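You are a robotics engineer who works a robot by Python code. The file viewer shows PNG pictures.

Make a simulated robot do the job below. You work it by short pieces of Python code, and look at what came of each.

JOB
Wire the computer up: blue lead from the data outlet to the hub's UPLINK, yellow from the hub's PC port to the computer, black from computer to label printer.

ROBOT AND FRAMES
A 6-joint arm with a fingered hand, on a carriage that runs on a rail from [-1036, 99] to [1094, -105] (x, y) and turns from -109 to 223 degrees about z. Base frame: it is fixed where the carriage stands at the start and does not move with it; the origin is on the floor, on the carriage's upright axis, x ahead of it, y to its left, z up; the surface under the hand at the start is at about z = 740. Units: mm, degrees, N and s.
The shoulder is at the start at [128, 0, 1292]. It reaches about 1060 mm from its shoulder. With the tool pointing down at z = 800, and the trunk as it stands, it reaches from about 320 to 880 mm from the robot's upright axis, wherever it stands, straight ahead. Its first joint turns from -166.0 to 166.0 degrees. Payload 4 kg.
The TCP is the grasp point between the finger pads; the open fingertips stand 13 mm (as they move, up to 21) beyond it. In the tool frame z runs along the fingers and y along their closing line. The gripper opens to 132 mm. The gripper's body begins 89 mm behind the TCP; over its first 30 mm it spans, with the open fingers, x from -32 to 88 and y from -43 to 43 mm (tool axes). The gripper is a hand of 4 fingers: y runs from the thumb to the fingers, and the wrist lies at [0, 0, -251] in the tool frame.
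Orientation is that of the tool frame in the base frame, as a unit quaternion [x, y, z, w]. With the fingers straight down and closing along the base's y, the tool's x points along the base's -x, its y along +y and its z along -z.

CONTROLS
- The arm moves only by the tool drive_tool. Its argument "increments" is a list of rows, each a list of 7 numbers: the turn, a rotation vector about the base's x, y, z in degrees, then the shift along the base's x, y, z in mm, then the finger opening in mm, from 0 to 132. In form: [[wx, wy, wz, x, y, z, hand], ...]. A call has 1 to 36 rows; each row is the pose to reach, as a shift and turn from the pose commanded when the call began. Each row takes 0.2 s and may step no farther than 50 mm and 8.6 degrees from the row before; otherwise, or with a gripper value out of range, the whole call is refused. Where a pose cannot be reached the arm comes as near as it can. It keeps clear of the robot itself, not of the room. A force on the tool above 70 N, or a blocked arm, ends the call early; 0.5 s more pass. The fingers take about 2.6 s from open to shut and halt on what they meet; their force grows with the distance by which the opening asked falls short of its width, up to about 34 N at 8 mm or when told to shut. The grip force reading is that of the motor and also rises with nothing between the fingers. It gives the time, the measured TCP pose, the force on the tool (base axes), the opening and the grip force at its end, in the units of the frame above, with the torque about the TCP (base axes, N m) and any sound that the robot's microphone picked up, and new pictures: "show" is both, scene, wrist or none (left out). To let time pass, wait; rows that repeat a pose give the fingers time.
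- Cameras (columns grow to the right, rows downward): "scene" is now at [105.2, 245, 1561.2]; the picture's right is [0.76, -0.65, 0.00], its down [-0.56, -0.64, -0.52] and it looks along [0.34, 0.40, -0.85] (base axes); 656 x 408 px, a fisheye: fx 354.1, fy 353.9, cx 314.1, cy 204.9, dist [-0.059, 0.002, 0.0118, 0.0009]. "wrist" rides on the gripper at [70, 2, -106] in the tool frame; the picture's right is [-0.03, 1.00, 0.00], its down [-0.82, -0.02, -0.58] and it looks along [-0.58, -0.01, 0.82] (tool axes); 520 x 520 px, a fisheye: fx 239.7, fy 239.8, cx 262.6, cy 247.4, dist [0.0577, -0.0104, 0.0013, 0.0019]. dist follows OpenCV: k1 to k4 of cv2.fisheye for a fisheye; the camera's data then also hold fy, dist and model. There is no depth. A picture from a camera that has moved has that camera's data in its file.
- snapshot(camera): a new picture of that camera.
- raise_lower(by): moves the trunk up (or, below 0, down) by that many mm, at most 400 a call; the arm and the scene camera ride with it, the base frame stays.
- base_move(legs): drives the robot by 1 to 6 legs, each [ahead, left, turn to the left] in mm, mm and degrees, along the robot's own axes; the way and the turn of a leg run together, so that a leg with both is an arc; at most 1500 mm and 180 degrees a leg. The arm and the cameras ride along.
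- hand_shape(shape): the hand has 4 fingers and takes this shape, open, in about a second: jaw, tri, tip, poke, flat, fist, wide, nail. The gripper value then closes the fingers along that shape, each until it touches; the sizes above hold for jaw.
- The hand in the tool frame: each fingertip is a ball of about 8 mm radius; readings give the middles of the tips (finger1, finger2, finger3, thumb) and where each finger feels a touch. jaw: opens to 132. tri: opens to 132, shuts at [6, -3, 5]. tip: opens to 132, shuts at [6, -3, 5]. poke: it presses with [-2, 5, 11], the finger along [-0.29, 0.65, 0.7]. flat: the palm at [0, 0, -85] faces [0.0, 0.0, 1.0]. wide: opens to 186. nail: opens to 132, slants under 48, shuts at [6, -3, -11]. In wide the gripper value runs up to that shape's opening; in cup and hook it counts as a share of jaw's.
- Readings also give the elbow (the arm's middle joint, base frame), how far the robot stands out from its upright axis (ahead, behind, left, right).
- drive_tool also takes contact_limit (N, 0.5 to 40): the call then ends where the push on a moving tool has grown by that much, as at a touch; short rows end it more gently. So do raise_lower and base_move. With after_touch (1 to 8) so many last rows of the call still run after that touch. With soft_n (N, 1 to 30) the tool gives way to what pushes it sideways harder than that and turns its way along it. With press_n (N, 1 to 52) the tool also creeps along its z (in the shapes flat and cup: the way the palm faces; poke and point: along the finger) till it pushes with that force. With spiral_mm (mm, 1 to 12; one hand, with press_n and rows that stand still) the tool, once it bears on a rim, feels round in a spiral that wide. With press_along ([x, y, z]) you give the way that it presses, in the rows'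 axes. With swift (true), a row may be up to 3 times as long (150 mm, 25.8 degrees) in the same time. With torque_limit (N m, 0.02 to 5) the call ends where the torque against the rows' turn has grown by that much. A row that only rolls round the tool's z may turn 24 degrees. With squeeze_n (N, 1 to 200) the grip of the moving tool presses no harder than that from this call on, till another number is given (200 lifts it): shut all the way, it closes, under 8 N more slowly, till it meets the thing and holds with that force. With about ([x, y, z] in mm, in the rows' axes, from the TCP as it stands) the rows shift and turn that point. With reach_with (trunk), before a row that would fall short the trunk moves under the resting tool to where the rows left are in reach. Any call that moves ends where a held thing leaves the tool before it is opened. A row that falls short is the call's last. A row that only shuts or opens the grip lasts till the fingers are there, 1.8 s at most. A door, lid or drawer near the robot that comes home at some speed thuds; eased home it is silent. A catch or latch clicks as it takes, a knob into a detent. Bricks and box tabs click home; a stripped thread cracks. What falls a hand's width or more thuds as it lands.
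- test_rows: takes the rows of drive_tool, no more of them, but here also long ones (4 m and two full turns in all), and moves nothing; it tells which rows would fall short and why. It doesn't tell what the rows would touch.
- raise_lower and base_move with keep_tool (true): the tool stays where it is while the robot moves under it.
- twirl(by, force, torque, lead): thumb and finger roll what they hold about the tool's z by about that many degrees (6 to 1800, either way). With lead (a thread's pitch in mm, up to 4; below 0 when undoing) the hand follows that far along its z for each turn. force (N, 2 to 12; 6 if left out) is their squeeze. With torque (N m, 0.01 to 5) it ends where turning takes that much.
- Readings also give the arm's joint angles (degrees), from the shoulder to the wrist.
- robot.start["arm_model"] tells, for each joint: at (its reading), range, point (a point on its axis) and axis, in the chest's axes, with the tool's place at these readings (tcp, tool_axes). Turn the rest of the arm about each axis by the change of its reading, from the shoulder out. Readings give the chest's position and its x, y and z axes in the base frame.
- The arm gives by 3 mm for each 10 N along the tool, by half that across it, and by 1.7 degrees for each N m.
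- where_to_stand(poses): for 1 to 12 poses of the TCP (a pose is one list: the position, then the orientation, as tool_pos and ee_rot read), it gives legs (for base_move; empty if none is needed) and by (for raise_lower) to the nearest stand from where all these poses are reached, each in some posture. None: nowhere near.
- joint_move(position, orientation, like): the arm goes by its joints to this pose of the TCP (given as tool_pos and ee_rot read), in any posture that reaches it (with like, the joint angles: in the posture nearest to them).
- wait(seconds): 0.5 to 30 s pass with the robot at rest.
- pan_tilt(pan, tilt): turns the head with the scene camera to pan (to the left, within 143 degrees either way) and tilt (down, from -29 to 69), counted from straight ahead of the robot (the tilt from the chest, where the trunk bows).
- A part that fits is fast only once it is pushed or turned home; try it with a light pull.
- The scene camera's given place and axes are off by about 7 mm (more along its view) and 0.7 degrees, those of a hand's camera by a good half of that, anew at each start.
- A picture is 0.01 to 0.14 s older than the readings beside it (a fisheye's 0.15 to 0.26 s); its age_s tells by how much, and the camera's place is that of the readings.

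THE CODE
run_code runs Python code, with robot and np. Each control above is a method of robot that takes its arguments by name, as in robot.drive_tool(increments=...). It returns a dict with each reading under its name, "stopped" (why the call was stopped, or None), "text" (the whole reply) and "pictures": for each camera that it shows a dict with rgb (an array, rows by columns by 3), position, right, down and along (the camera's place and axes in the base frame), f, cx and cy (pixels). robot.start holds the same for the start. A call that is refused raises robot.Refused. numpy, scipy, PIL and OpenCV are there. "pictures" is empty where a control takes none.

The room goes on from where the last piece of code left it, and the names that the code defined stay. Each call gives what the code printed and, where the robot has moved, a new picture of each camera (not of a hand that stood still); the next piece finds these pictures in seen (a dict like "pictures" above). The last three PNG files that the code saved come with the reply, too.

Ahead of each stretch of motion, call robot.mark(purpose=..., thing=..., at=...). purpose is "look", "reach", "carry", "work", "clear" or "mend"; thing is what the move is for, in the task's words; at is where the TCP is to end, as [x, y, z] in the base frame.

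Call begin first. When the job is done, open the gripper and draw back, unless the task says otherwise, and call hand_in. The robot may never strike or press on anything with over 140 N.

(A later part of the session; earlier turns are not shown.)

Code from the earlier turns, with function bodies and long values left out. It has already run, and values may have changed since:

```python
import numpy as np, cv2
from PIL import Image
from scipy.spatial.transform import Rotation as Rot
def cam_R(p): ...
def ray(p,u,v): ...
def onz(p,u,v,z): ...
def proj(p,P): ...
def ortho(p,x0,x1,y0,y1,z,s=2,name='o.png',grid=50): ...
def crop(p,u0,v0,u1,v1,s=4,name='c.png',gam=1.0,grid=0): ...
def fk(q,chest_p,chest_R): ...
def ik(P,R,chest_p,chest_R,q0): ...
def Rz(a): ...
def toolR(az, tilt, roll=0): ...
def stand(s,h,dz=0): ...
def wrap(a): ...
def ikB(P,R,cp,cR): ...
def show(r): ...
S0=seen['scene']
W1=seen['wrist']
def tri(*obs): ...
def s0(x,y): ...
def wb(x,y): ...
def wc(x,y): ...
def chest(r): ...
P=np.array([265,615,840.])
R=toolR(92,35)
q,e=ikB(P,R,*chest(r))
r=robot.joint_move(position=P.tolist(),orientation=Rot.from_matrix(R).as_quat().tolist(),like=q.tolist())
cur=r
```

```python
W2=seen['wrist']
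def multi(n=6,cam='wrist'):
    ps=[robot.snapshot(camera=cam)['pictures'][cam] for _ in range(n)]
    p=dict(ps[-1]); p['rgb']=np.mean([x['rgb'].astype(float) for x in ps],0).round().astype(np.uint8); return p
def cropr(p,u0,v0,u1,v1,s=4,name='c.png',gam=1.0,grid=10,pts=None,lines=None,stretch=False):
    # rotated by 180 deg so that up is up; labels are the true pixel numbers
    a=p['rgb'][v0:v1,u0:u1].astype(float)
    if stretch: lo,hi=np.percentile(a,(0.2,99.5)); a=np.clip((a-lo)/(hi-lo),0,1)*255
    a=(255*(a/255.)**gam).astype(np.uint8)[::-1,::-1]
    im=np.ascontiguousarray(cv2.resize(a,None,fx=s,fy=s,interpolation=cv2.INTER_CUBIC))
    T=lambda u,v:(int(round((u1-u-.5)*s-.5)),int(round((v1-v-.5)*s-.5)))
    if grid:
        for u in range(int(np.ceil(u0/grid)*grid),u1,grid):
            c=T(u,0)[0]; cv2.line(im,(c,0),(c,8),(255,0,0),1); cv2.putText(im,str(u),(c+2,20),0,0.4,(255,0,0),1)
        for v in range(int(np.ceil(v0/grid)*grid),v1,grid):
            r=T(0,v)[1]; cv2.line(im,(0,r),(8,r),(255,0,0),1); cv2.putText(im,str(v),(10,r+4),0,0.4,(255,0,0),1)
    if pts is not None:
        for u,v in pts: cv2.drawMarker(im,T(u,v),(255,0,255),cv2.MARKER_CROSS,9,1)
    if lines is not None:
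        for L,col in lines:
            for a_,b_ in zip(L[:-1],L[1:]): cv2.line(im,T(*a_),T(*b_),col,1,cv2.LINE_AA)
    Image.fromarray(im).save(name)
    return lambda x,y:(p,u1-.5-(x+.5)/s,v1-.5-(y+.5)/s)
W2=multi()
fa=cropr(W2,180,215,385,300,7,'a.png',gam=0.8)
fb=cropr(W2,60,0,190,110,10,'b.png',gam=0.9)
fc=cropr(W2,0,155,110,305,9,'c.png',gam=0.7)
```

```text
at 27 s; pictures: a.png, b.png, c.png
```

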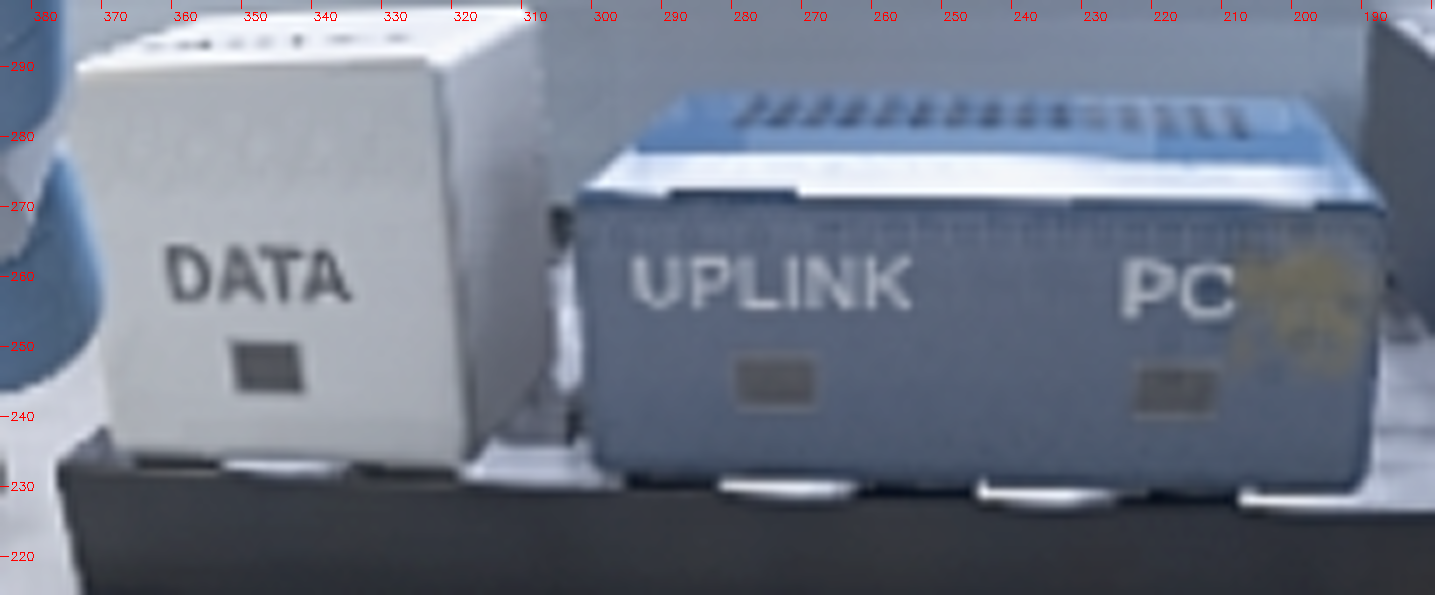

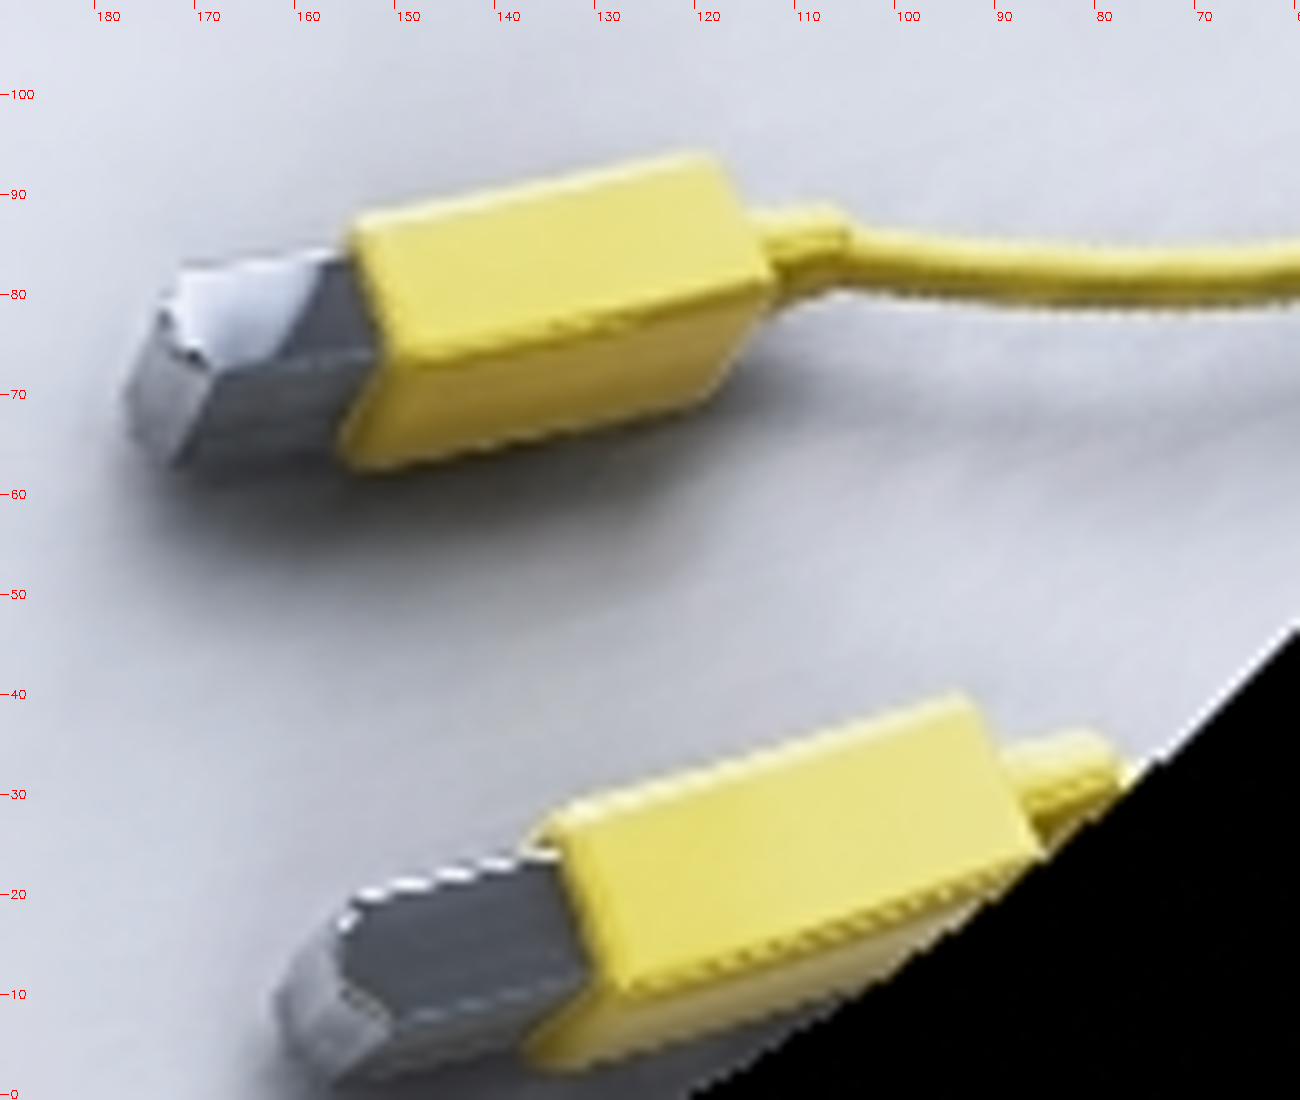

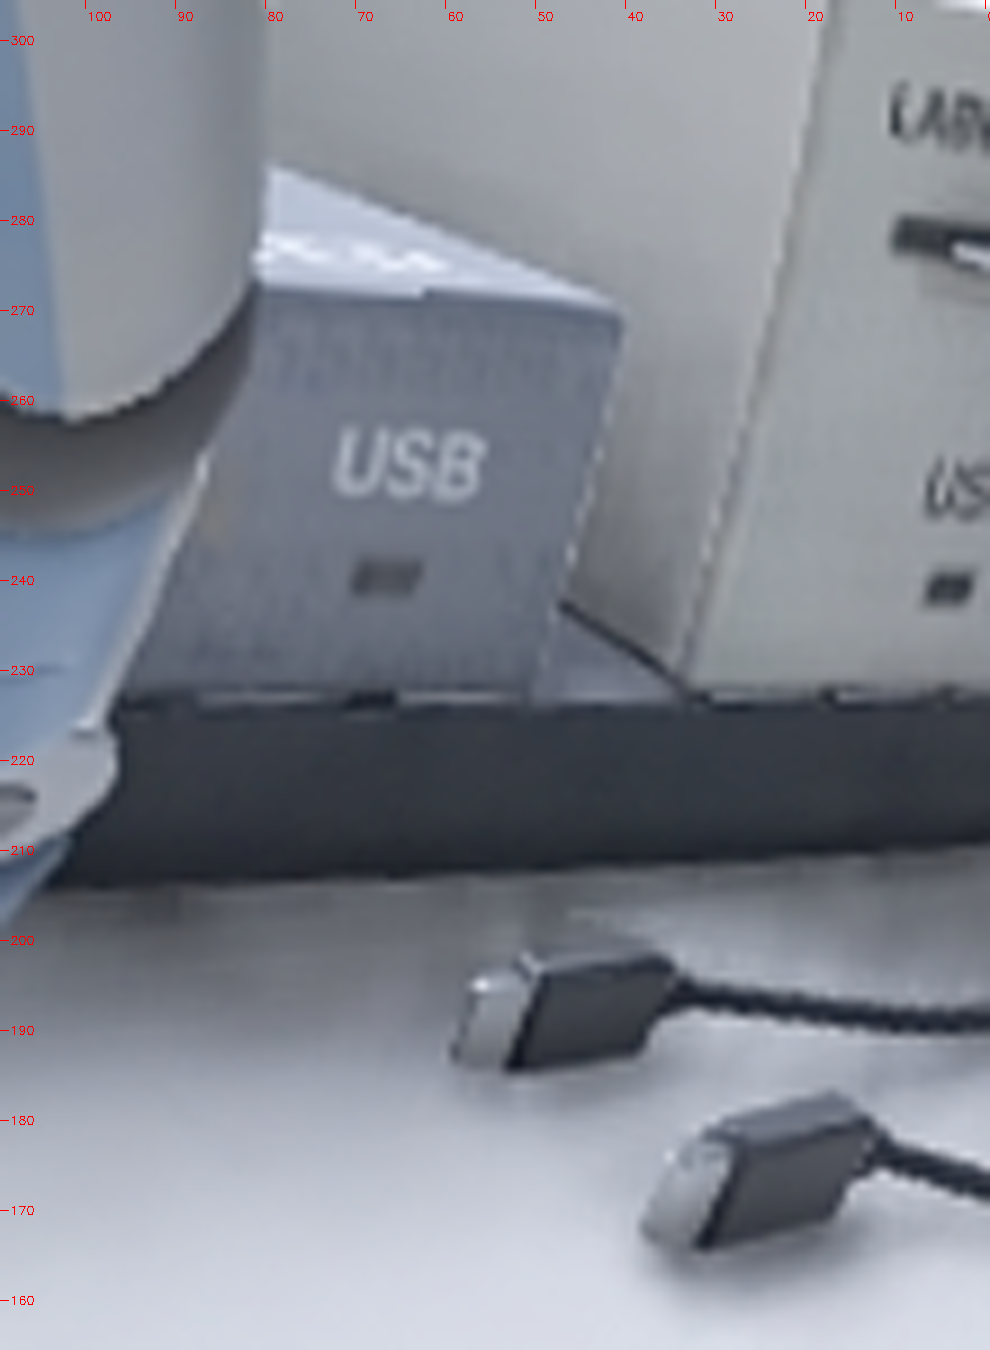

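```python
for nm,o in dict(outlet=(fa(268,368),wc(356,212)),uplink=(fa(776,382),wc(289,462)),hubTL=(fa(578,195),wc(352,418)),hubTR=(fa(1385,210),wc(248,736)),
  outTL=(fa(77,72),wc(464,150)),outTR=(fa(432,68),wc(397,386)),trayTL=(fa(58,462),wc(352,37)),pcTR=(fc(622,316),wc(130,1062))).items():
    print(nm,*tri(*o))
# yellow B boot corners
for nm,o in dict(TFnear=(fb(400,362),wb(616,157)),TFfar=(fb(352,218),wb(661,157)),TRnear=(fb(775,280),wb(622,240)),TRfar=(fb(715,152),wb(667,238)),
   A_TFnear=(fb(615,990),wb(457,158)),A_TFfar=(fb(555,815),wb(503,158)),A_TRfar=(fb(970,692),wb(512,237))).items():
    print(nm,*tri(*o))
for z in (740,745,750,755,760):
    print(z,[onz(*fb(*c),z)[:2].round(1) for c in ((400,362),(352,218),(775,280),(715,152))],'bottom',[onz(*fb(*c),z-16)[:2].round(1) for c in ((345,468),(705,402))])
```

```text
outlet [159.08 769.95 789.35] [[-0.7, 0.5], [-0.3, -0.6]]
uplink [251.02 761.01 789.42] [[-0.8, 0.6], [-0.2, -0.7]]
hubTL [218.01 767.61 820.17] [[-0.5, 0.4], [-0.1, -0.5]]
hubTR [350.7  754.34 820.98] [[-1.2, 0.9], [0.0, -0.9]]
outTL [124.36 777.33 842.49] [[0.1, -0.1], [0.1, 0.1]]
outTR [194.87 769.3  842.52] [[-1.0, 0.8], [-0.3, -1.0]]
trayTL [108.92 771.63 768.19] [[1.3, -0.8], [0.7, 1.0]]
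pcTR [560.02 734.4  830.18] [[-0.5, 0.3], [0.2, -0.3]]
TFnear [331.1  567.12 753.95] [[-1.3, 1.1], [-0.2, -0.5]]
TFfar [331.98 578.45 752.97] [[-1.4, 1.1], [-0.1, -0.5]]
TRnear [357.12 566.9  754.38] [[-1.6, 1.2], [-0.1, -0.6]]
TRfar [358.75 578.51 752.07] [[-1.3, 1.0], [-0.1, -0.5]]
A_TFnear [329.78 526.71 755.55] [[-1.0, 0.9], [-0.1, -0.3]]
A_TFfar [331.48 537.88 752.81] [[-1.6, 1.4], [-0.2, -0.5]]
A_TRfar [357.6  537.67 752.53] [[-1.1, 0.8], [-0.1, -0.4]]
740 [array([336.7, 573.8]), array([337.1, 585.6]), array([365.3, 573.8]), array([365.6, 585.2])] bottom [array([337.7, 574.4]), array([366.1, 573.4])]
745 [array([334.3, 571.2]), array([334.7, 582.6]), array([361.9, 571.2]), array([362.3, 582.2])] bottom [array([335.5, 572. ]), array([363. , 571.1])]
750 [array([331.9, 568.6]), array([332.3, 579.6]), array([358.6, 568.6]), array([358.9, 579.2])] bottom [array([333.3, 569.6]), array([359.9, 568.8])]
755 [array([329.6, 566. ]), array([329.9, 576.6]), array([355.2, 566. ]), array([355.5, 576.3])] bottom [array([331.1, 567.3]), array([356.9, 566.5])]
760 [array([327.2, 563.4]), array([327.5, 573.6]), array([351.9, 563.4]), array([352.1, 573.3])] bottom [array([329. , 564.9]), array([353.8, 564.1])]
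at 27 s; pictures: none, as the robot has not moved
```

```python
def pose(r=None):
    r=r or cur; return np.array(r['tool_pos'],float),Rot.from_quat(r['ee_rot']).as_matrix()
def make_rows(wps,g0,step=40,astep=7.5,start=None,ease=True,nmin=1):
    # wps: list of (P,R,gap); piecewise path with rounded corners
    P0,R0=start or pose()
    Ps=[P0]+[np.array(w[0],float) for w in wps]; Rs=[R0]+[w[1] for w in wps]; Gs=[g0]+[w[2] for w in wps]
    L=[max(np.linalg.norm(Ps[i+1]-Ps[i])/step,np.degrees(Rot.from_matrix(Rs[i+1]@Rs[i].T).magnitude())/astep,1e-3) for i in range(len(wps))]
    T=np.r_[0,np.cumsum(L)]; n=max(int(np.ceil(T[-1]*(1.12 if ease else 1))),nmin)
    w=np.ones(n)
    if ease and n>3: n+=1; w=np.ones(n); w[0]=.55; w[-1]=.45
    ts=np.cumsum(w)/w.sum()*T[-1]
    rows=[]
    for t in ts:
        i=min(np.searchsorted(T,t-1e-9)-1,len(wps)-1); i=max(i,0); a=min((t-T[i])/L[i],1)
        P=Ps[i]+a*(Ps[i+1]-Ps[i]); R=Rot.from_rotvec(a*Rot.from_matrix(Rs[i+1]@Rs[i].T).as_rotvec()).as_matrix()@Rs[i]
        g=Gs[i]+a*(Gs[i+1]-Gs[i])
        rows.append([*np.degrees(Rot.from_matrix(R@R0.T).as_rotvec()),*(P-P0),g])
    return [[round(float(x),3) for x in row] for row in rows]
G=132.
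def brief(r):
    print(' | '.join(f"{k}: {r[k]}" for k in ('stopped','time','tool_pos','ee_rot','wrist_force','wrist_torque','finger_gap','finger_force','joint angles')))
    std=set(robot.start)
    for k in r:
        if k not in std: print('  *',k,r[k])
    print('  tips',r['fingertips'])
def go(wps,step=40,astep=7.5,test=False,hold=0,nmin=1,ease=True,**kw):
    global cur,G
    rows=make_rows(wps,G,step,astep,nmin=nmin,ease=ease); rows+= [rows[-1]]*hold
    if test:
        t=robot.test_rows(increments=rows); print(len(rows),t['text']); return t
    cur=robot.drive_tool(increments=rows,**kw); G=rows[-1][6]; brief(cur); return cur
wps=[([370,510,835],toolR(135,33),80),([478,398,795],toolR(180,30),34)]
go(wps,test=True);
```

```text
15 every row is in reach
fingertips at the last pose, as now bent (base frame): [[490.0, 324.0, 782.0], [459.0, 324.0, 800.0], [458.0, 472.0, 800.0], [489.0, 472.0, 782.0]]
at 27 s; pictures: scene, wrist
```

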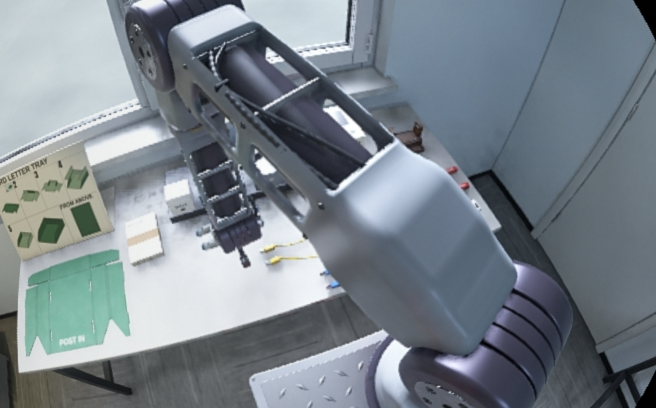

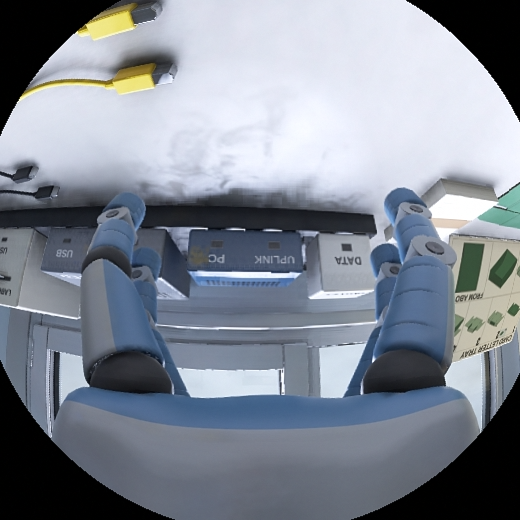

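```python
robot.mark(purpose='reach',thing='blue lead, first plug',at=[478,398,795])
go(wps);
```

```text
stopped: None | time: 30.2 | tool_pos: [477.0, 396.9, 794.7] | ee_rot: [0.966, 0.001, -0.26, -0.002] | wrist_force: [0.5, 0.1, -0.4] | wrist_torque: [0.01, 0.03, 0.05] | finger_gap: 32.5 | finger_force: 0.0 | joint angles: [26.9, 71.6, 0.0, 122.1, -97.5, -25.3, -118.2]
  * joints allow a turn about the tool's z of [290.0, -50.0]
  tips [[18.6, 22.8, 4.0], [-17.4, 21.8, 3.3], [-17.6, -21.5, 4.4], [17.7, -21.1, 3.5]]
at 30 s; pictures: scene, wrist
```

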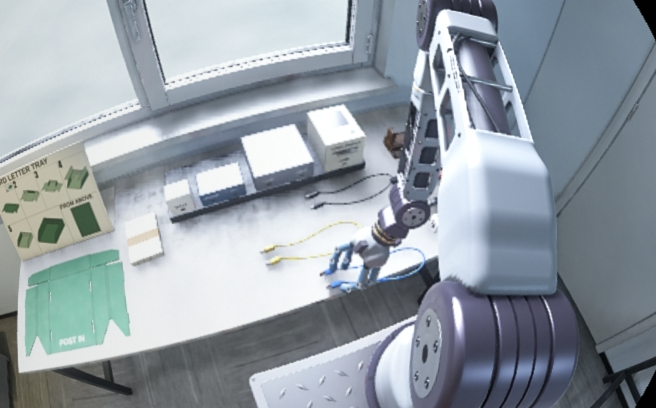

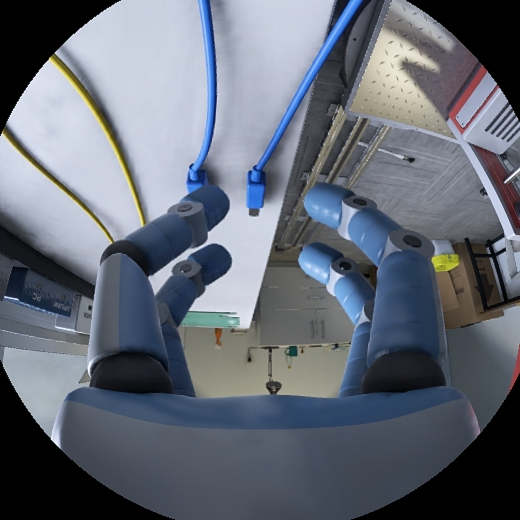

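```python
W3=multi(); S2=multi(4,'scene')
fa=cropr(W3,170,130,350,300,7,'a.png',gam=0.9)
crop(S2,240,160,460,310,6,'b.png',gam=1.2,grid=10)
P,R=pose()
def intool(p,u,v,x):
    d=R.T@ray(p,u,v); o=R.T@(p['position']-P); return o+d*(x-o[0])/d[0]
print(R.T@(W3['position']-P))
for nm,(u,v) in dict(kn=(411,243),kn_out=(434,250),kn2=(358,202),base_out=(447,355),tipin=(304,203),tip2in=(229,203)).items(): print(nm,intool(W3,u,v,30),intool(W3,u,v,18))
```

```text
[  68.94    0.65 -106.73]
kn [ 30.    46.71 -50.98] [ 18.    60.91 -33.81]
kn_out [ 30.    53.5  -55.04] [ 18.    69.78 -39.11]
kn2 [ 30.    38.56 -21.29] [18.   50.24  5.03]
base_out [ 30.    35.91 -89.48] [ 18.    46.77 -84.17]
tipin [ 30.    15.92 -22.6 ] [18.   20.63  3.33]
tip2in [ 30.   -13.24 -21.14] [ 18.   -17.52   5.24]
at 30 s; pictures: a.png, b.png
```

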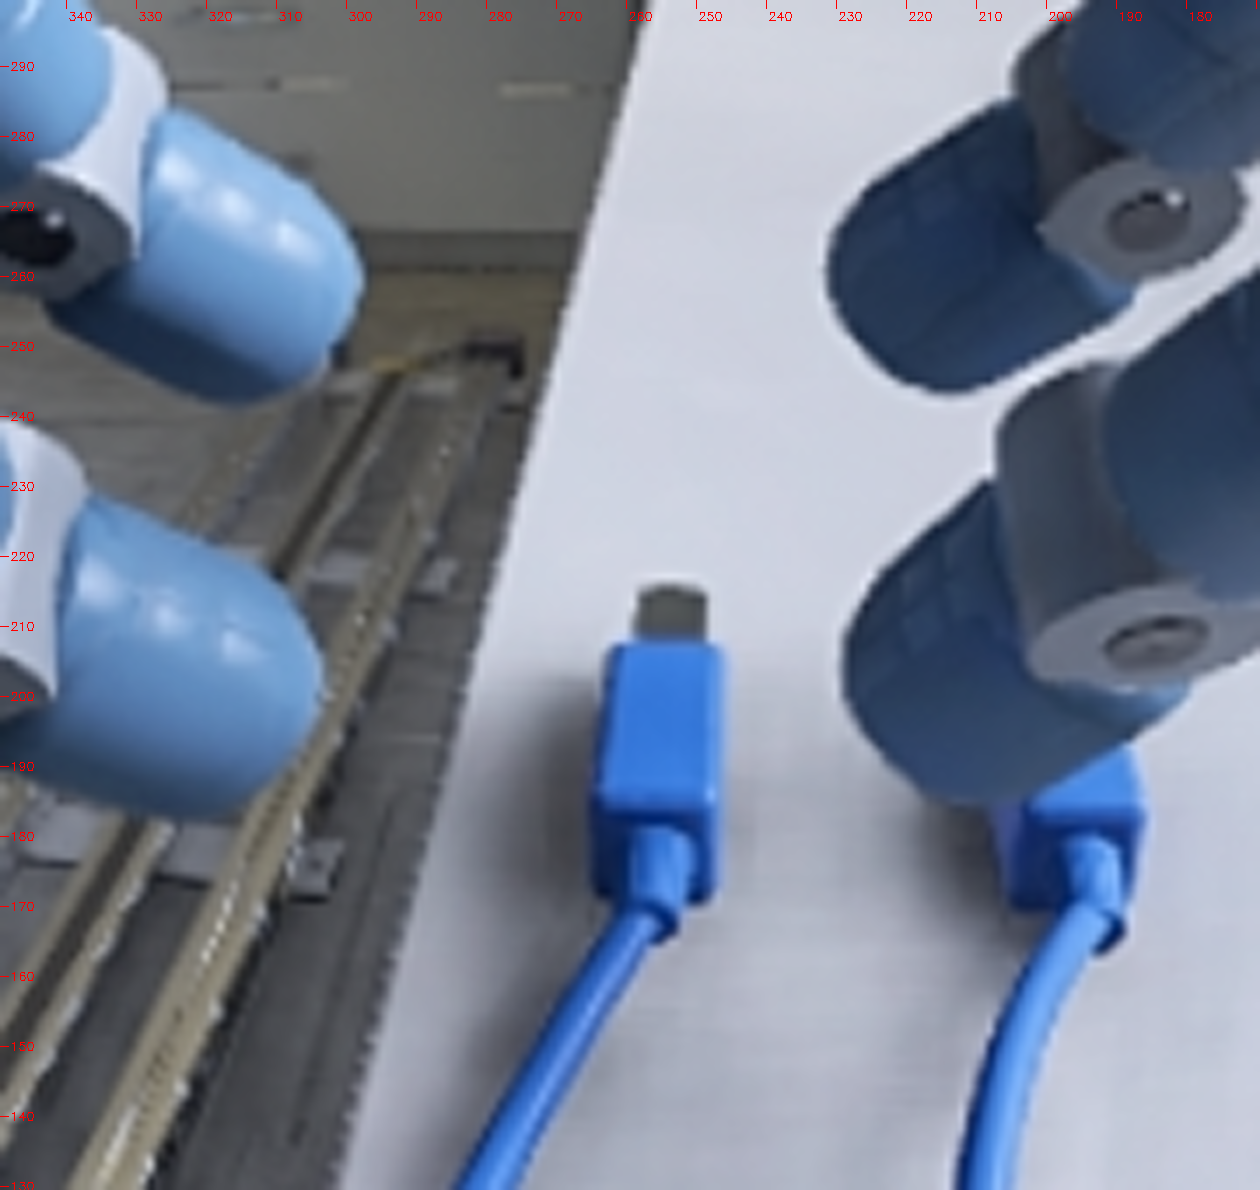

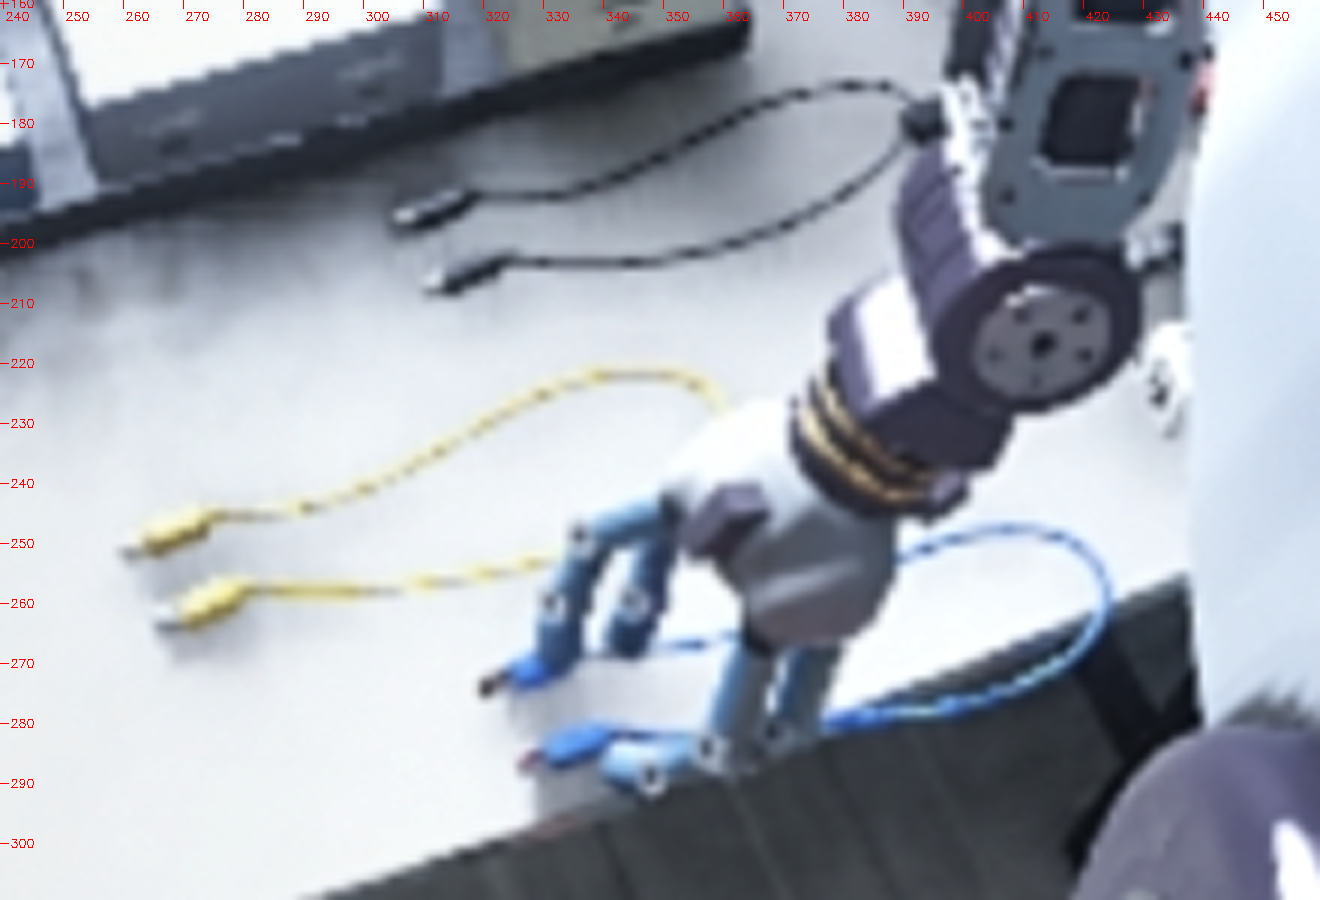

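```python
def ikA(P,R,cp,cR):
    d=cR.T@(np.array(P)-R[:,2]*251-cp); q1=-np.degrees(np.arctan2(d[1],d[0]))
    az=np.degrees(np.arctan2(-R[1,0],-R[0,0]))%360; h=np.degrees(np.arctan2(cR[1,0],cR[0,0]))
    q,e=ik(np.array(P,float),R,cp,cR,[q1,60,0,95,0,25,h-q1-90-az]); return q,e
for s,dz in ((550,-100),(550,-200),(570,-200),(570,-250)):
    cp,cR=stand(s,84.2,dz); print('s',s,dz,cp)
    for nm,P,az in (('bB',[485,437,768],180),('bB',[485,451,753],180),('bA',[485,410,753],180),('yel',[367,545,753],180),('outlet',[155,733,794],84.5),('uplink',[247,723,794],84.5),('lan',[420,705,794],84.5)):
        q,e=ikA(P,toolR(az,0),cp,cR); print('  ',nm,q.round(0),round(e,1))
for nm,c in dict(TFL=(612,645),TFR=(722,645),TRL=(595,800),TRR=(720,800),B_TRR=(1143,812),B_TRL=(1040,812)).items():
    print(nm,[onz(*fa(*c),z) for z in (753,755)])
for nm,c in dict(BRL=(597,898),BRR=(714,903),B_BRL=(1010,908),edge1=(470,700),edge2=(340,1180)).items():
    print(nm,[onz(*fa(*c),z) for z in (738,740)])
print(tri(fa(617,645),wb(133,470)),tri(fa(657,800),wb(123,530)))
```

```text
s 550 -100 [ 560.47   74.31 1191.2 ]
   bB [ -18.   56.    0.  131.   -0.   -6. -168.] 0.0
   bB [ -17.   58.    0.  128.   -0.   -6. -169.] 0.0
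   bA [ -18.   58.    0.  134.    0.  -12. -167.] 0.0
   yel [ -28.   61.    0.  107.   -0.   12. -158.] 0.0
   outlet [-37.  84.   0.  35.  -0.  61. -53.] 0.0
   uplink [-32.  74.   0.  59.  -0.  47. -59.] 0.0
   lan [-18.  65.   0.  81.   0.  34. -72.] 0.0
s 550 -200 [ 560.47   74.31 1091.2 ]
   bB [ -18.   40.    0.  136.    0.    4. -168.] 0.0
   bB [ -17.   43.    0.  133.    0.    4. -169.] 0.0
   bA [ -18.   42.    0.  140.    0.   -1. -167.] 0.0
   yel [ -28.   48.    0.  112.    0.   20. -158.] 0.0
   outlet [-37.  73.   0.  43.   0.  64. -53.] 0.0
   uplink [-32.  64.   0.  64.  -0.  52. -59.] 0.0
   lan [-18.  55.   0.  84.   0.  41. -72.] 0.0
s 570 -200 [ 580.38   72.4  1091.2 ]
   bB [ -20.   40.    0.  135.    0.    5. -165.] 0.0
   bB [ -20.   43.    0.  132.   -0.    5. -166.] 0.0
   bA [ -22.   42.    0.  138.    0.   -0. -164.] 0.0
   yel [ -30.   49.    0.  110.    0.   21. -156.] 0.0
   outlet [-39.  77.   0.  35.  -0.  68. -52.] 0.0
   uplink [-33.  65.   0.  60.   0.  54. -57.] 0.0
   lan [-20.  55.   0.  83.   0.  42. -70.] 0.0
s 570 -250 [ 580.38   72.4  1041.2 ]
   bB [ -20.   32.    0.  136.   -0.   12. -165.] 0.0
   bB [ -20.   35.    0.  133.    0.   11. -166.] 0.0
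   bA [ -22.   33.    0.  140.   -0.    7. -164.] 0.0
   yel [ -30.   43.    0.  111.    0.   26. -156.] 0.0
   outlet [-39.  73.   0.  36.   0.  71. -52.] 0.0
   uplink [-33.  61.   0.  61.   0.  58. -57.] 0.0
   lan [-20.  51.   0.  83.  -0.  46. -70.] 0.0
TFL [array([443.66, 398.29, 753.  ]), array([446.61, 398.25, 755.  ])]
TFR [array([444.11, 409.82, 753.  ]), array([447.05, 409.54, 755.  ])]
TRL [array([469.14, 396.2 , 753.  ]), array([471.58, 396.2 , 755.  ])]
TRR [array([469.56, 407.69, 753.  ]), array([471.99, 407.46, 755.  ])]
B_TRR [array([474.19, 446.72, 753.  ]), array([476.53, 445.7 , 755.  ])]
B_TRL [array([473.26, 437.  , 753.  ]), array([475.62, 436.18, 755.  ])]
BRL [array([466.17, 396.23, 738.  ]), array([468.34, 396.23, 740.  ])]
BRR [array([467.31, 407.68, 738.  ]), array([469.46, 407.47, 740.  ])]
B_BRL [array([470.02, 436.74, 738.  ]), array([472.12, 436.03, 740.  ])]
edge1 [array([432.44, 382.03, 738.  ]), array([435.2 , 382.28, 740.  ])]
edge2 [array([501.07, 374.53, 738.  ]), array([502.62, 374.91, 740.  ])]
(array([446.42, 404.6 , 752.26]), [[-8.1, -2.8], [-2.6, 0.1]]) (array([470.64, 401.99, 754.01]), [[-0.2, -0.1], [-0.1, 0.0]])
at 30 s; pictures: none, as the robot has not moved
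```

```python
robot.mark(purpose='reach',thing='blue lead, first plug',at=[486,430,775])
cur=robot.base_move(legs=[[0,-158,0]],keep_tool=True); brief(cur)
cur=robot.raise_lower(by=-120,keep_tool=True); brief(cur)
print(cur['robot x, y, heading'],cur['chest position'])
def dirv(az): return np.array([np.cos(np.radians(az)),np.sin(np.radians(az)),0])
def left(az): return dirv(az+90)
ZT=740.
bB=np.array([463,442.3,0]); az=175.
# +y side front finger (finger3) over the boot's top
g=10.
tip=np.array([-18,-(g/2+7),4.5])
Ptip=bB+np.array([0,0,ZT+15+8+8])-left(az)*1.0
Pt=Ptip-toolR(az,0)@tip; print(Pt)
wps=[(Pt,toolR(az,0),g)]
go(wps,astep=4,test=True);
```

```text
stopped: None | time: 34.1 | tool_pos: [478.4, 395.7, 795.2] | ee_rot: [0.966, 0.0, -0.259, -0.002] | wrist_force: [0.1, -0.7, -0.7] | wrist_torque: [-0.02, 0.01, -0.02] | finger_gap: 33.7 | finger_force: 0.1 | joint angles: [1.2, 72.8, 0.0, 127.4, -63.8, -33.7, -128.5]
  tips [[18.2, 24.7, 5.7], [-18.1, 25.0, 5.1], [-18.4, -25.1, 4.6], [17.8, -25.4, 4.7]]
stopped: None | time: 36.0 | tool_pos: [478.3, 395.2, 795.2] | ee_rot: [0.966, 0.0, -0.259, -0.002] | wrist_force: [-0.4, -0.1, 0.3] | wrist_torque: [-0.02, -0.01, -0.04] | finger_gap: 33.7 | finger_force: 0.0 | joint angles: [1.5, 65.5, 0.0, 144.7, -52.4, -38.9, -143.0]
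  * out of reach, approached as far as the arm can row 1
  tips [[18.2, 24.7, 5.7], [-18.1, 25.0, 5.1], [-18.4, -25.1, 4.6], [17.8, -25.4, 4.7]]
[553.6, -49.3, 84.5] [573.7, 149.2, 1217.1]
[479.97 429.77 775.5 ]
10 every row is in reach
fingertips at the last pose, as now bent (base frame): [[496.0, 405.0, 770.0], [460.0, 408.0, 770.0], [464.0, 458.0, 770.0], [500.0, 455.0, 770.0]]
at 36 s; pictures: scene, wrist
```

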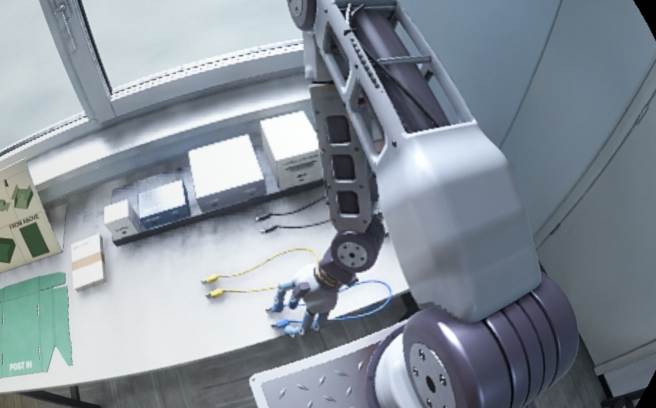

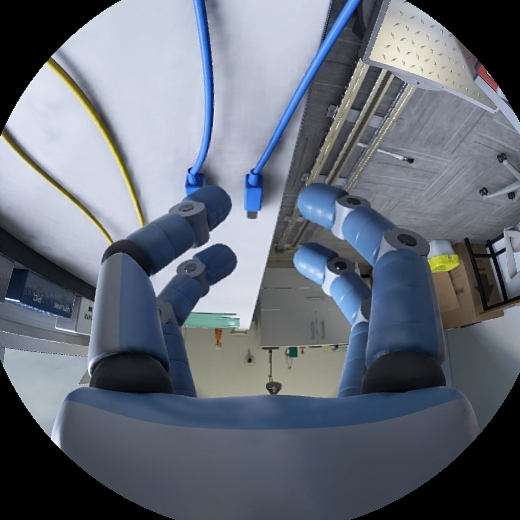

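```python
print(cur['chest axes'],cur['trunk travel left (down, up)'])
cp,cR=chest(cur); print(fk(cur['joint angles'],cp,cR)[0])
for nm,cpp in (('now',cp),('up30',cp+[-2.5,-27,30]),('up45',cp+[-4,-42,45]),('up75',cp+[-7,-71,75])):
  print(nm)
  for n2,P,az in (('pre',Pt,175),('bB',[485,453,753],175),('bA',[480,415,753],175),('bApre',[480,400,775],175),('outlet',[155,740,794],84.5)):
        q,e=ikA(P,toolR(az,0),cpp,cR); print('  ',n2,q.round(0),round(e,1))
```

```text
[[0.0981, 0.9952, 0.0], [-0.9952, 0.0981, 0.0], [0.0, 0.0, 1.0]] [-530.0, 98.0]
[478.54 395.66 793.84]
now
   pre [ -24.   60.    0.  140.   -0.  -20. -157.] 0.0
   bB [ -22.   63.    0.  135.   -0.  -18. -159.] 0.0
   bA [ -25.   64.    0.  140.    0.  -24. -156.] 0.0
   bApre [ -26.   62.    0.  144.   -0.  -25. -155.] 0.0
   outlet [-41.  77.   0.  56.   0.  47. -49.] 0.0
up30
   pre [ -22.   64.    0.  134.    0.  -18. -158.] 0.0
   bB [ -20.   67.    0.  129.   -0.  -16. -160.] 0.0
   bA [ -23.   68.    0.  134.   -0.  -22. -158.] 0.0
   bApre [ -24.   65.    0.  138.   -0.  -23. -157.] 0.0
   outlet [-40.  84.   0.  44.   0.  51. -51.] 0.0
up45
   pre [ -21.   66.    0.  131.   -0.  -17. -159.] 0.0
   bB [ -19.   69.    0.  126.    0.  -14. -161.] 0.0
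   bA [ -22.   70.    0.  130.   -0.  -20. -159.] 0.0
   bApre [ -23.   67.    0.  134.   -0.  -21. -158.] 0.0
   outlet [-39.  89.   0.  35.   0.  55. -51.] 0.0
up75
   pre [ -19.   70.    0.  124.    0.  -14. -161.] 0.0
   bB [ -18.   73.    0.  119.   -0.  -11. -163.] 0.0
   bA [ -20.   73.    0.  123.   -0.  -17. -161.] 0.0
   bApre [ -21.   70.    0.  128.   -0.  -18. -160.] 0.0
   outlet [-38. 102.   0.  11.  -0.  64. -53.] 8.7
at 36 s; pictures: none, as the robot has not moved
```

```python
robot.mark(purpose='reach',thing='blue lead, first plug',at=Pt.tolist())
go(wps,astep=4.5,hold=1);
```

```text
stopped: None | time: 38.4 | tool_pos: [481.4, 431.5, 774.7] | ee_rot: [0.999, -0.043, -0.002, 0.002] | wrist_force: [0.1, 0.0, 0.5] | wrist_torque: [0.0, -0.05, 0.0] | finger_gap: 9.4 | finger_force: 0.1 | joint angles: [-23.6, 60.3, 0.0, 139.8, -1.0, -20.0, -156.2]
  * joints allow a turn about the tool's z of [330.0, -10.0]
  tips [[17.4, 12.5, 4.8], [-17.8, 11.9, 4.9], [-18.3, -13.4, 5.0], [17.2, -13.1, 5.3]]
at 38 s; pictures: scene, wrist
```

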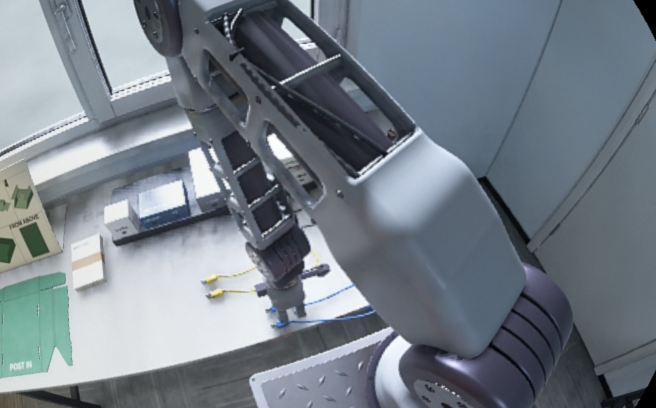

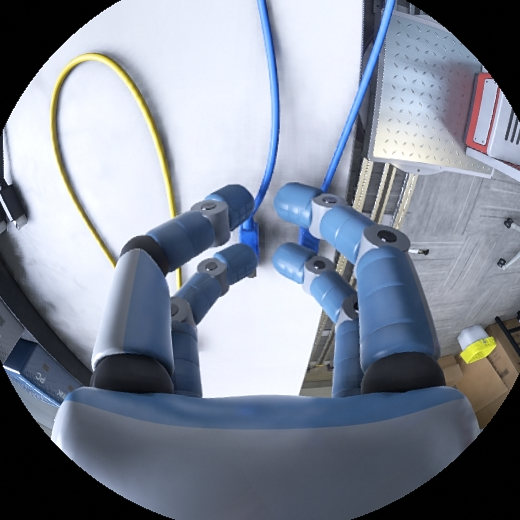

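```python
def tips_w(r=None):
    r=r or cur; P,R=pose(r); return P+np.array(r['fingertips'])@R.T
def circle3(p,C,rad):
    d=C-p['position']; d/=np.linalg.norm(d); a=np.cross(d,[0.3,0.2,1]); a/=np.linalg.norm(a); b=np.cross(d,a)
    t=np.linspace(0,2*np.pi,40)[:,None]; return proj(p,C+rad*(np.cos(t)*a+np.sin(t)*b))
def boxlines(p,C,R,lo,hi,col):
    V=np.array([[x,y,z] for x in (lo[0],hi[0]) for y in (lo[1],hi[1]) for z in (lo[2],hi[2])]); V=C+V@R.T
    E=[(0,1),(0,2),(0,4),(1,3),(1,5),(2,3),(2,6),(3,7),(4,5),(4,6),(5,7),(6,7)]
    return [(proj(p,np.linspace(V[a],V[b],5)),col) for a,b in E]
# plug frame: origin at the boot's centre, x to the nose, y the wide way, z the thin way
RJ=dict(L=26.,W=15.,T=11.3,nl=16.,nw=11.7,nt=8.)
def pluglines(p,C,R,D,col=(255,0,0)):
    return boxlines(p,C,R,[-D['L']/2,-D['W']/2,-D['T']/2],[D['L']/2,D['W']/2,D['T']/2],col)+boxlines(p,C,R,[D['L']/2,-D['nw']/2,-D['nt']/2],[D['L']/2+D['nl'],D['nw']/2,D['nt']/2],(0,255,0))
def plugR(az,pitch=0,roll=0): return Rz(az)@Rot.from_euler('y',-pitch,degrees=True).as_matrix()@Rot.from_euler('x',roll,degrees=True).as_matrix()
W4=multi()
L=[(circle3(W4,t,8),(255,255,0)) for t in tips_w()]
L+=pluglines(W4,np.array([463,442.3,747.5]),plugR(175,0,90),RJ)+pluglines(W4,np.array([458.7,403,747.5]),plugR(175,0,90),RJ)
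cropr(W4,200,170,340,300,9,'a.png',lines=L)
fa=cropr(W4,200,170,340,300,9,'b.png')
print(tips_w())
```

```text
[[497.64 417.53 769.89]
 [462.62 421.15 769.92]
 [464.3  446.4  769.71]
 [499.64 443.05 769.28]]
at 38 s; pictures: a.png, b.png
```

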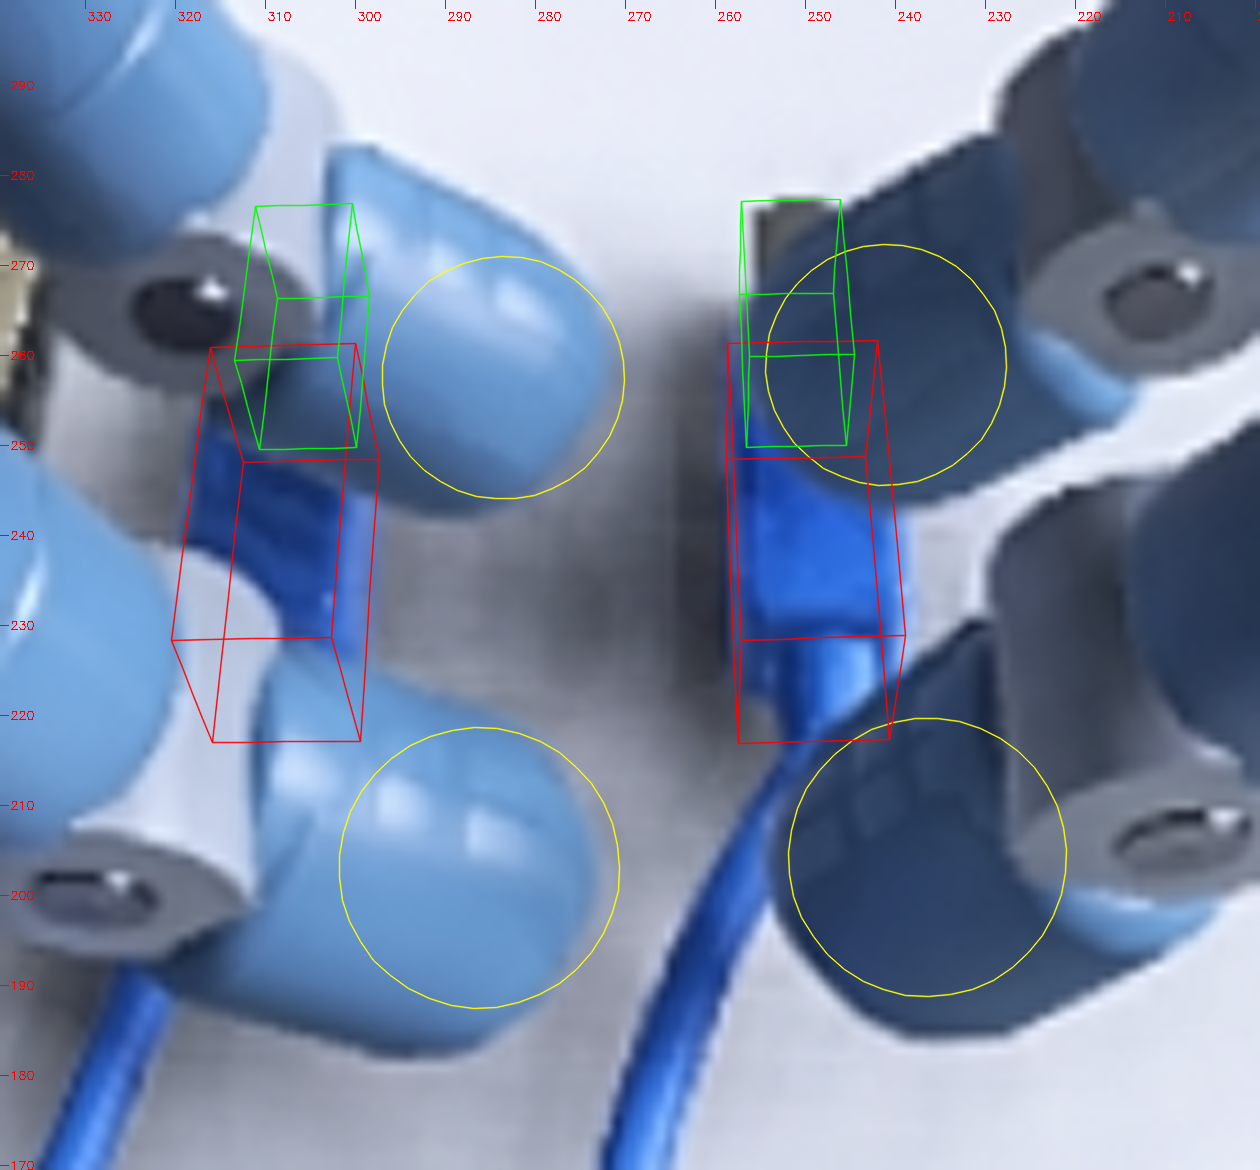

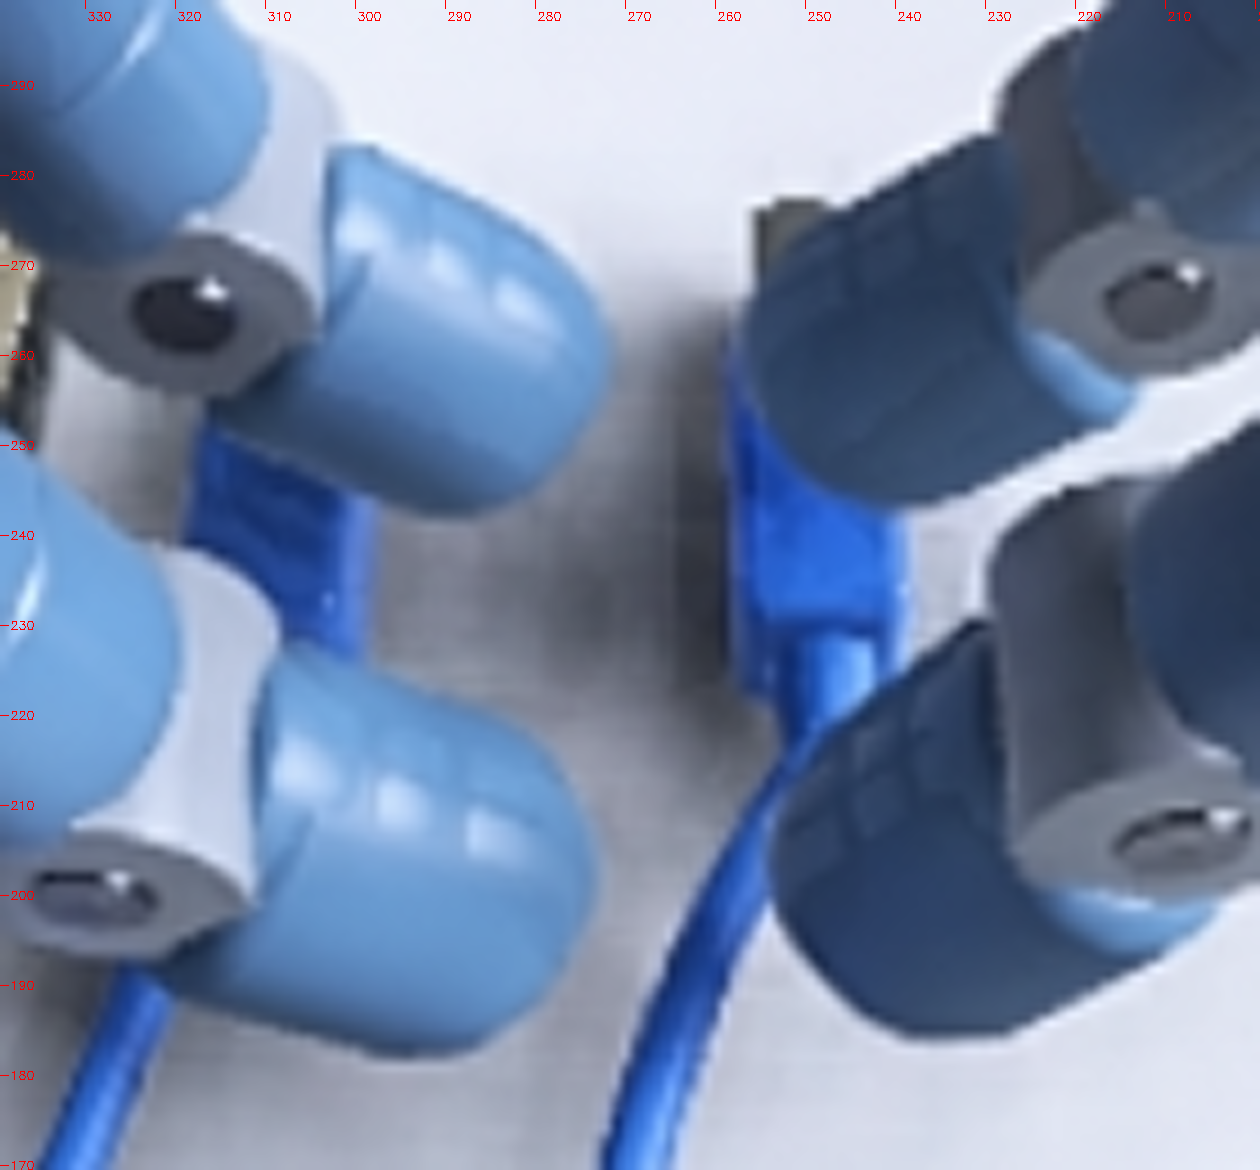

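```python
def rel(rows,**kw):
    global cur,G
    rows=[[float(x) for x in r_] for r_ in rows]
    cur=robot.drive_tool(increments=rows,**kw); G=rows[-1][6]; brief(cur); return cur
robot.mark(purpose='work',thing='blue plug: roll it flat',at=[483,452,768])
rows=[[0,0,0,0,-0.6,-2,G],[0,0,0,0,-1,-4,G]]+[[0,0,0,0,-1,-4-0.8*i,G] for i in range(1,9)]
rel(rows,contact_limit=1.5); print(tips_w())
```

```text
stopped: stopped in row 7: the force on the tool changed by as much as was asked; the commanded pose now lies on the row's line, as far along as the tool got | time: 40.3 | tool_pos: [480.3, 430.4, 769.0] | ee_rot: [0.999, -0.043, -0.002, 0.002] | wrist_force: [0.6, 0.3, 0.9] | wrist_torque: [0.02, 0.02, 0.0] | finger_gap: 9.5 | finger_force: 0.0 | joint angles: [-23.7, 61.4, 0.0, 139.4, -1.0, -20.8, -156.1]
  * joints allow a turn about the tool's z of [330.0, -10.0]
  * stopped in row 7 the force on the tool changed by as much as was asked; the commanded pose now lies on the row's line, as far along as the tool got
  tips [[17.4, 12.5, 4.8], [-17.8, 11.9, 4.9], [-18.3, -13.4, 5.0], [17.2, -13.1, 5.3]]
[[496.54 416.43 764.19]
 [461.52 420.05 764.22]
 [463.2  445.3  764.01]
 [498.54 441.95 763.58]]
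at 40 s; pictures: scene, wrist
```

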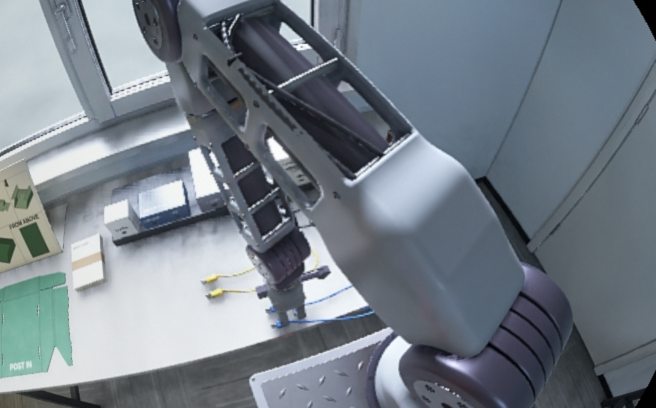

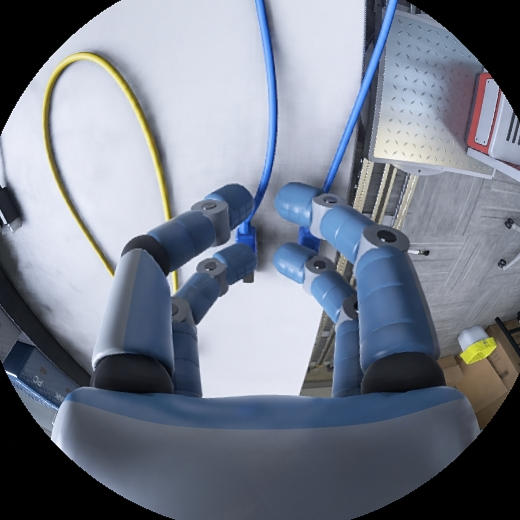

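```python
d=dirv(85)
rows=[[0,0,0,0,0,0,G]]*2+[[0,0,0,*(d*2.5*i),G] for i in range(1,9)]
rel(rows,press_n=2); print(tips_w())
W5=multi(); fa=cropr(W5,200,170,340,300,9,'b.png')
```

```text
stopped: None | time: 42.6 | tool_pos: [481.9, 449.6, 766.7] | ee_rot: [0.999, -0.043, -0.002, 0.002] | wrist_force: [0.3, -1.1, 0.7] | wrist_torque: [-0.02, -0.01, -0.01] | finger_gap: 9.4 | finger_force: 0.1 | joint angles: [-22.3, 61.0, 0.0, 136.8, -1.1, -17.6, -157.3]
  * joints allow a turn about the tool's z of [330.0, -10.0]
  tips [[17.4, 12.5, 4.8], [-17.8, 11.9, 4.9], [-18.3, -13.4, 5.0], [17.2, -13.1, 5.3]]
[[498.14 435.63 761.89]
 [463.12 439.25 761.92]
 [464.8  464.5  761.71]
 [500.14 461.15 761.28]]
at 43 s; pictures: scene, wrist, b.png
```

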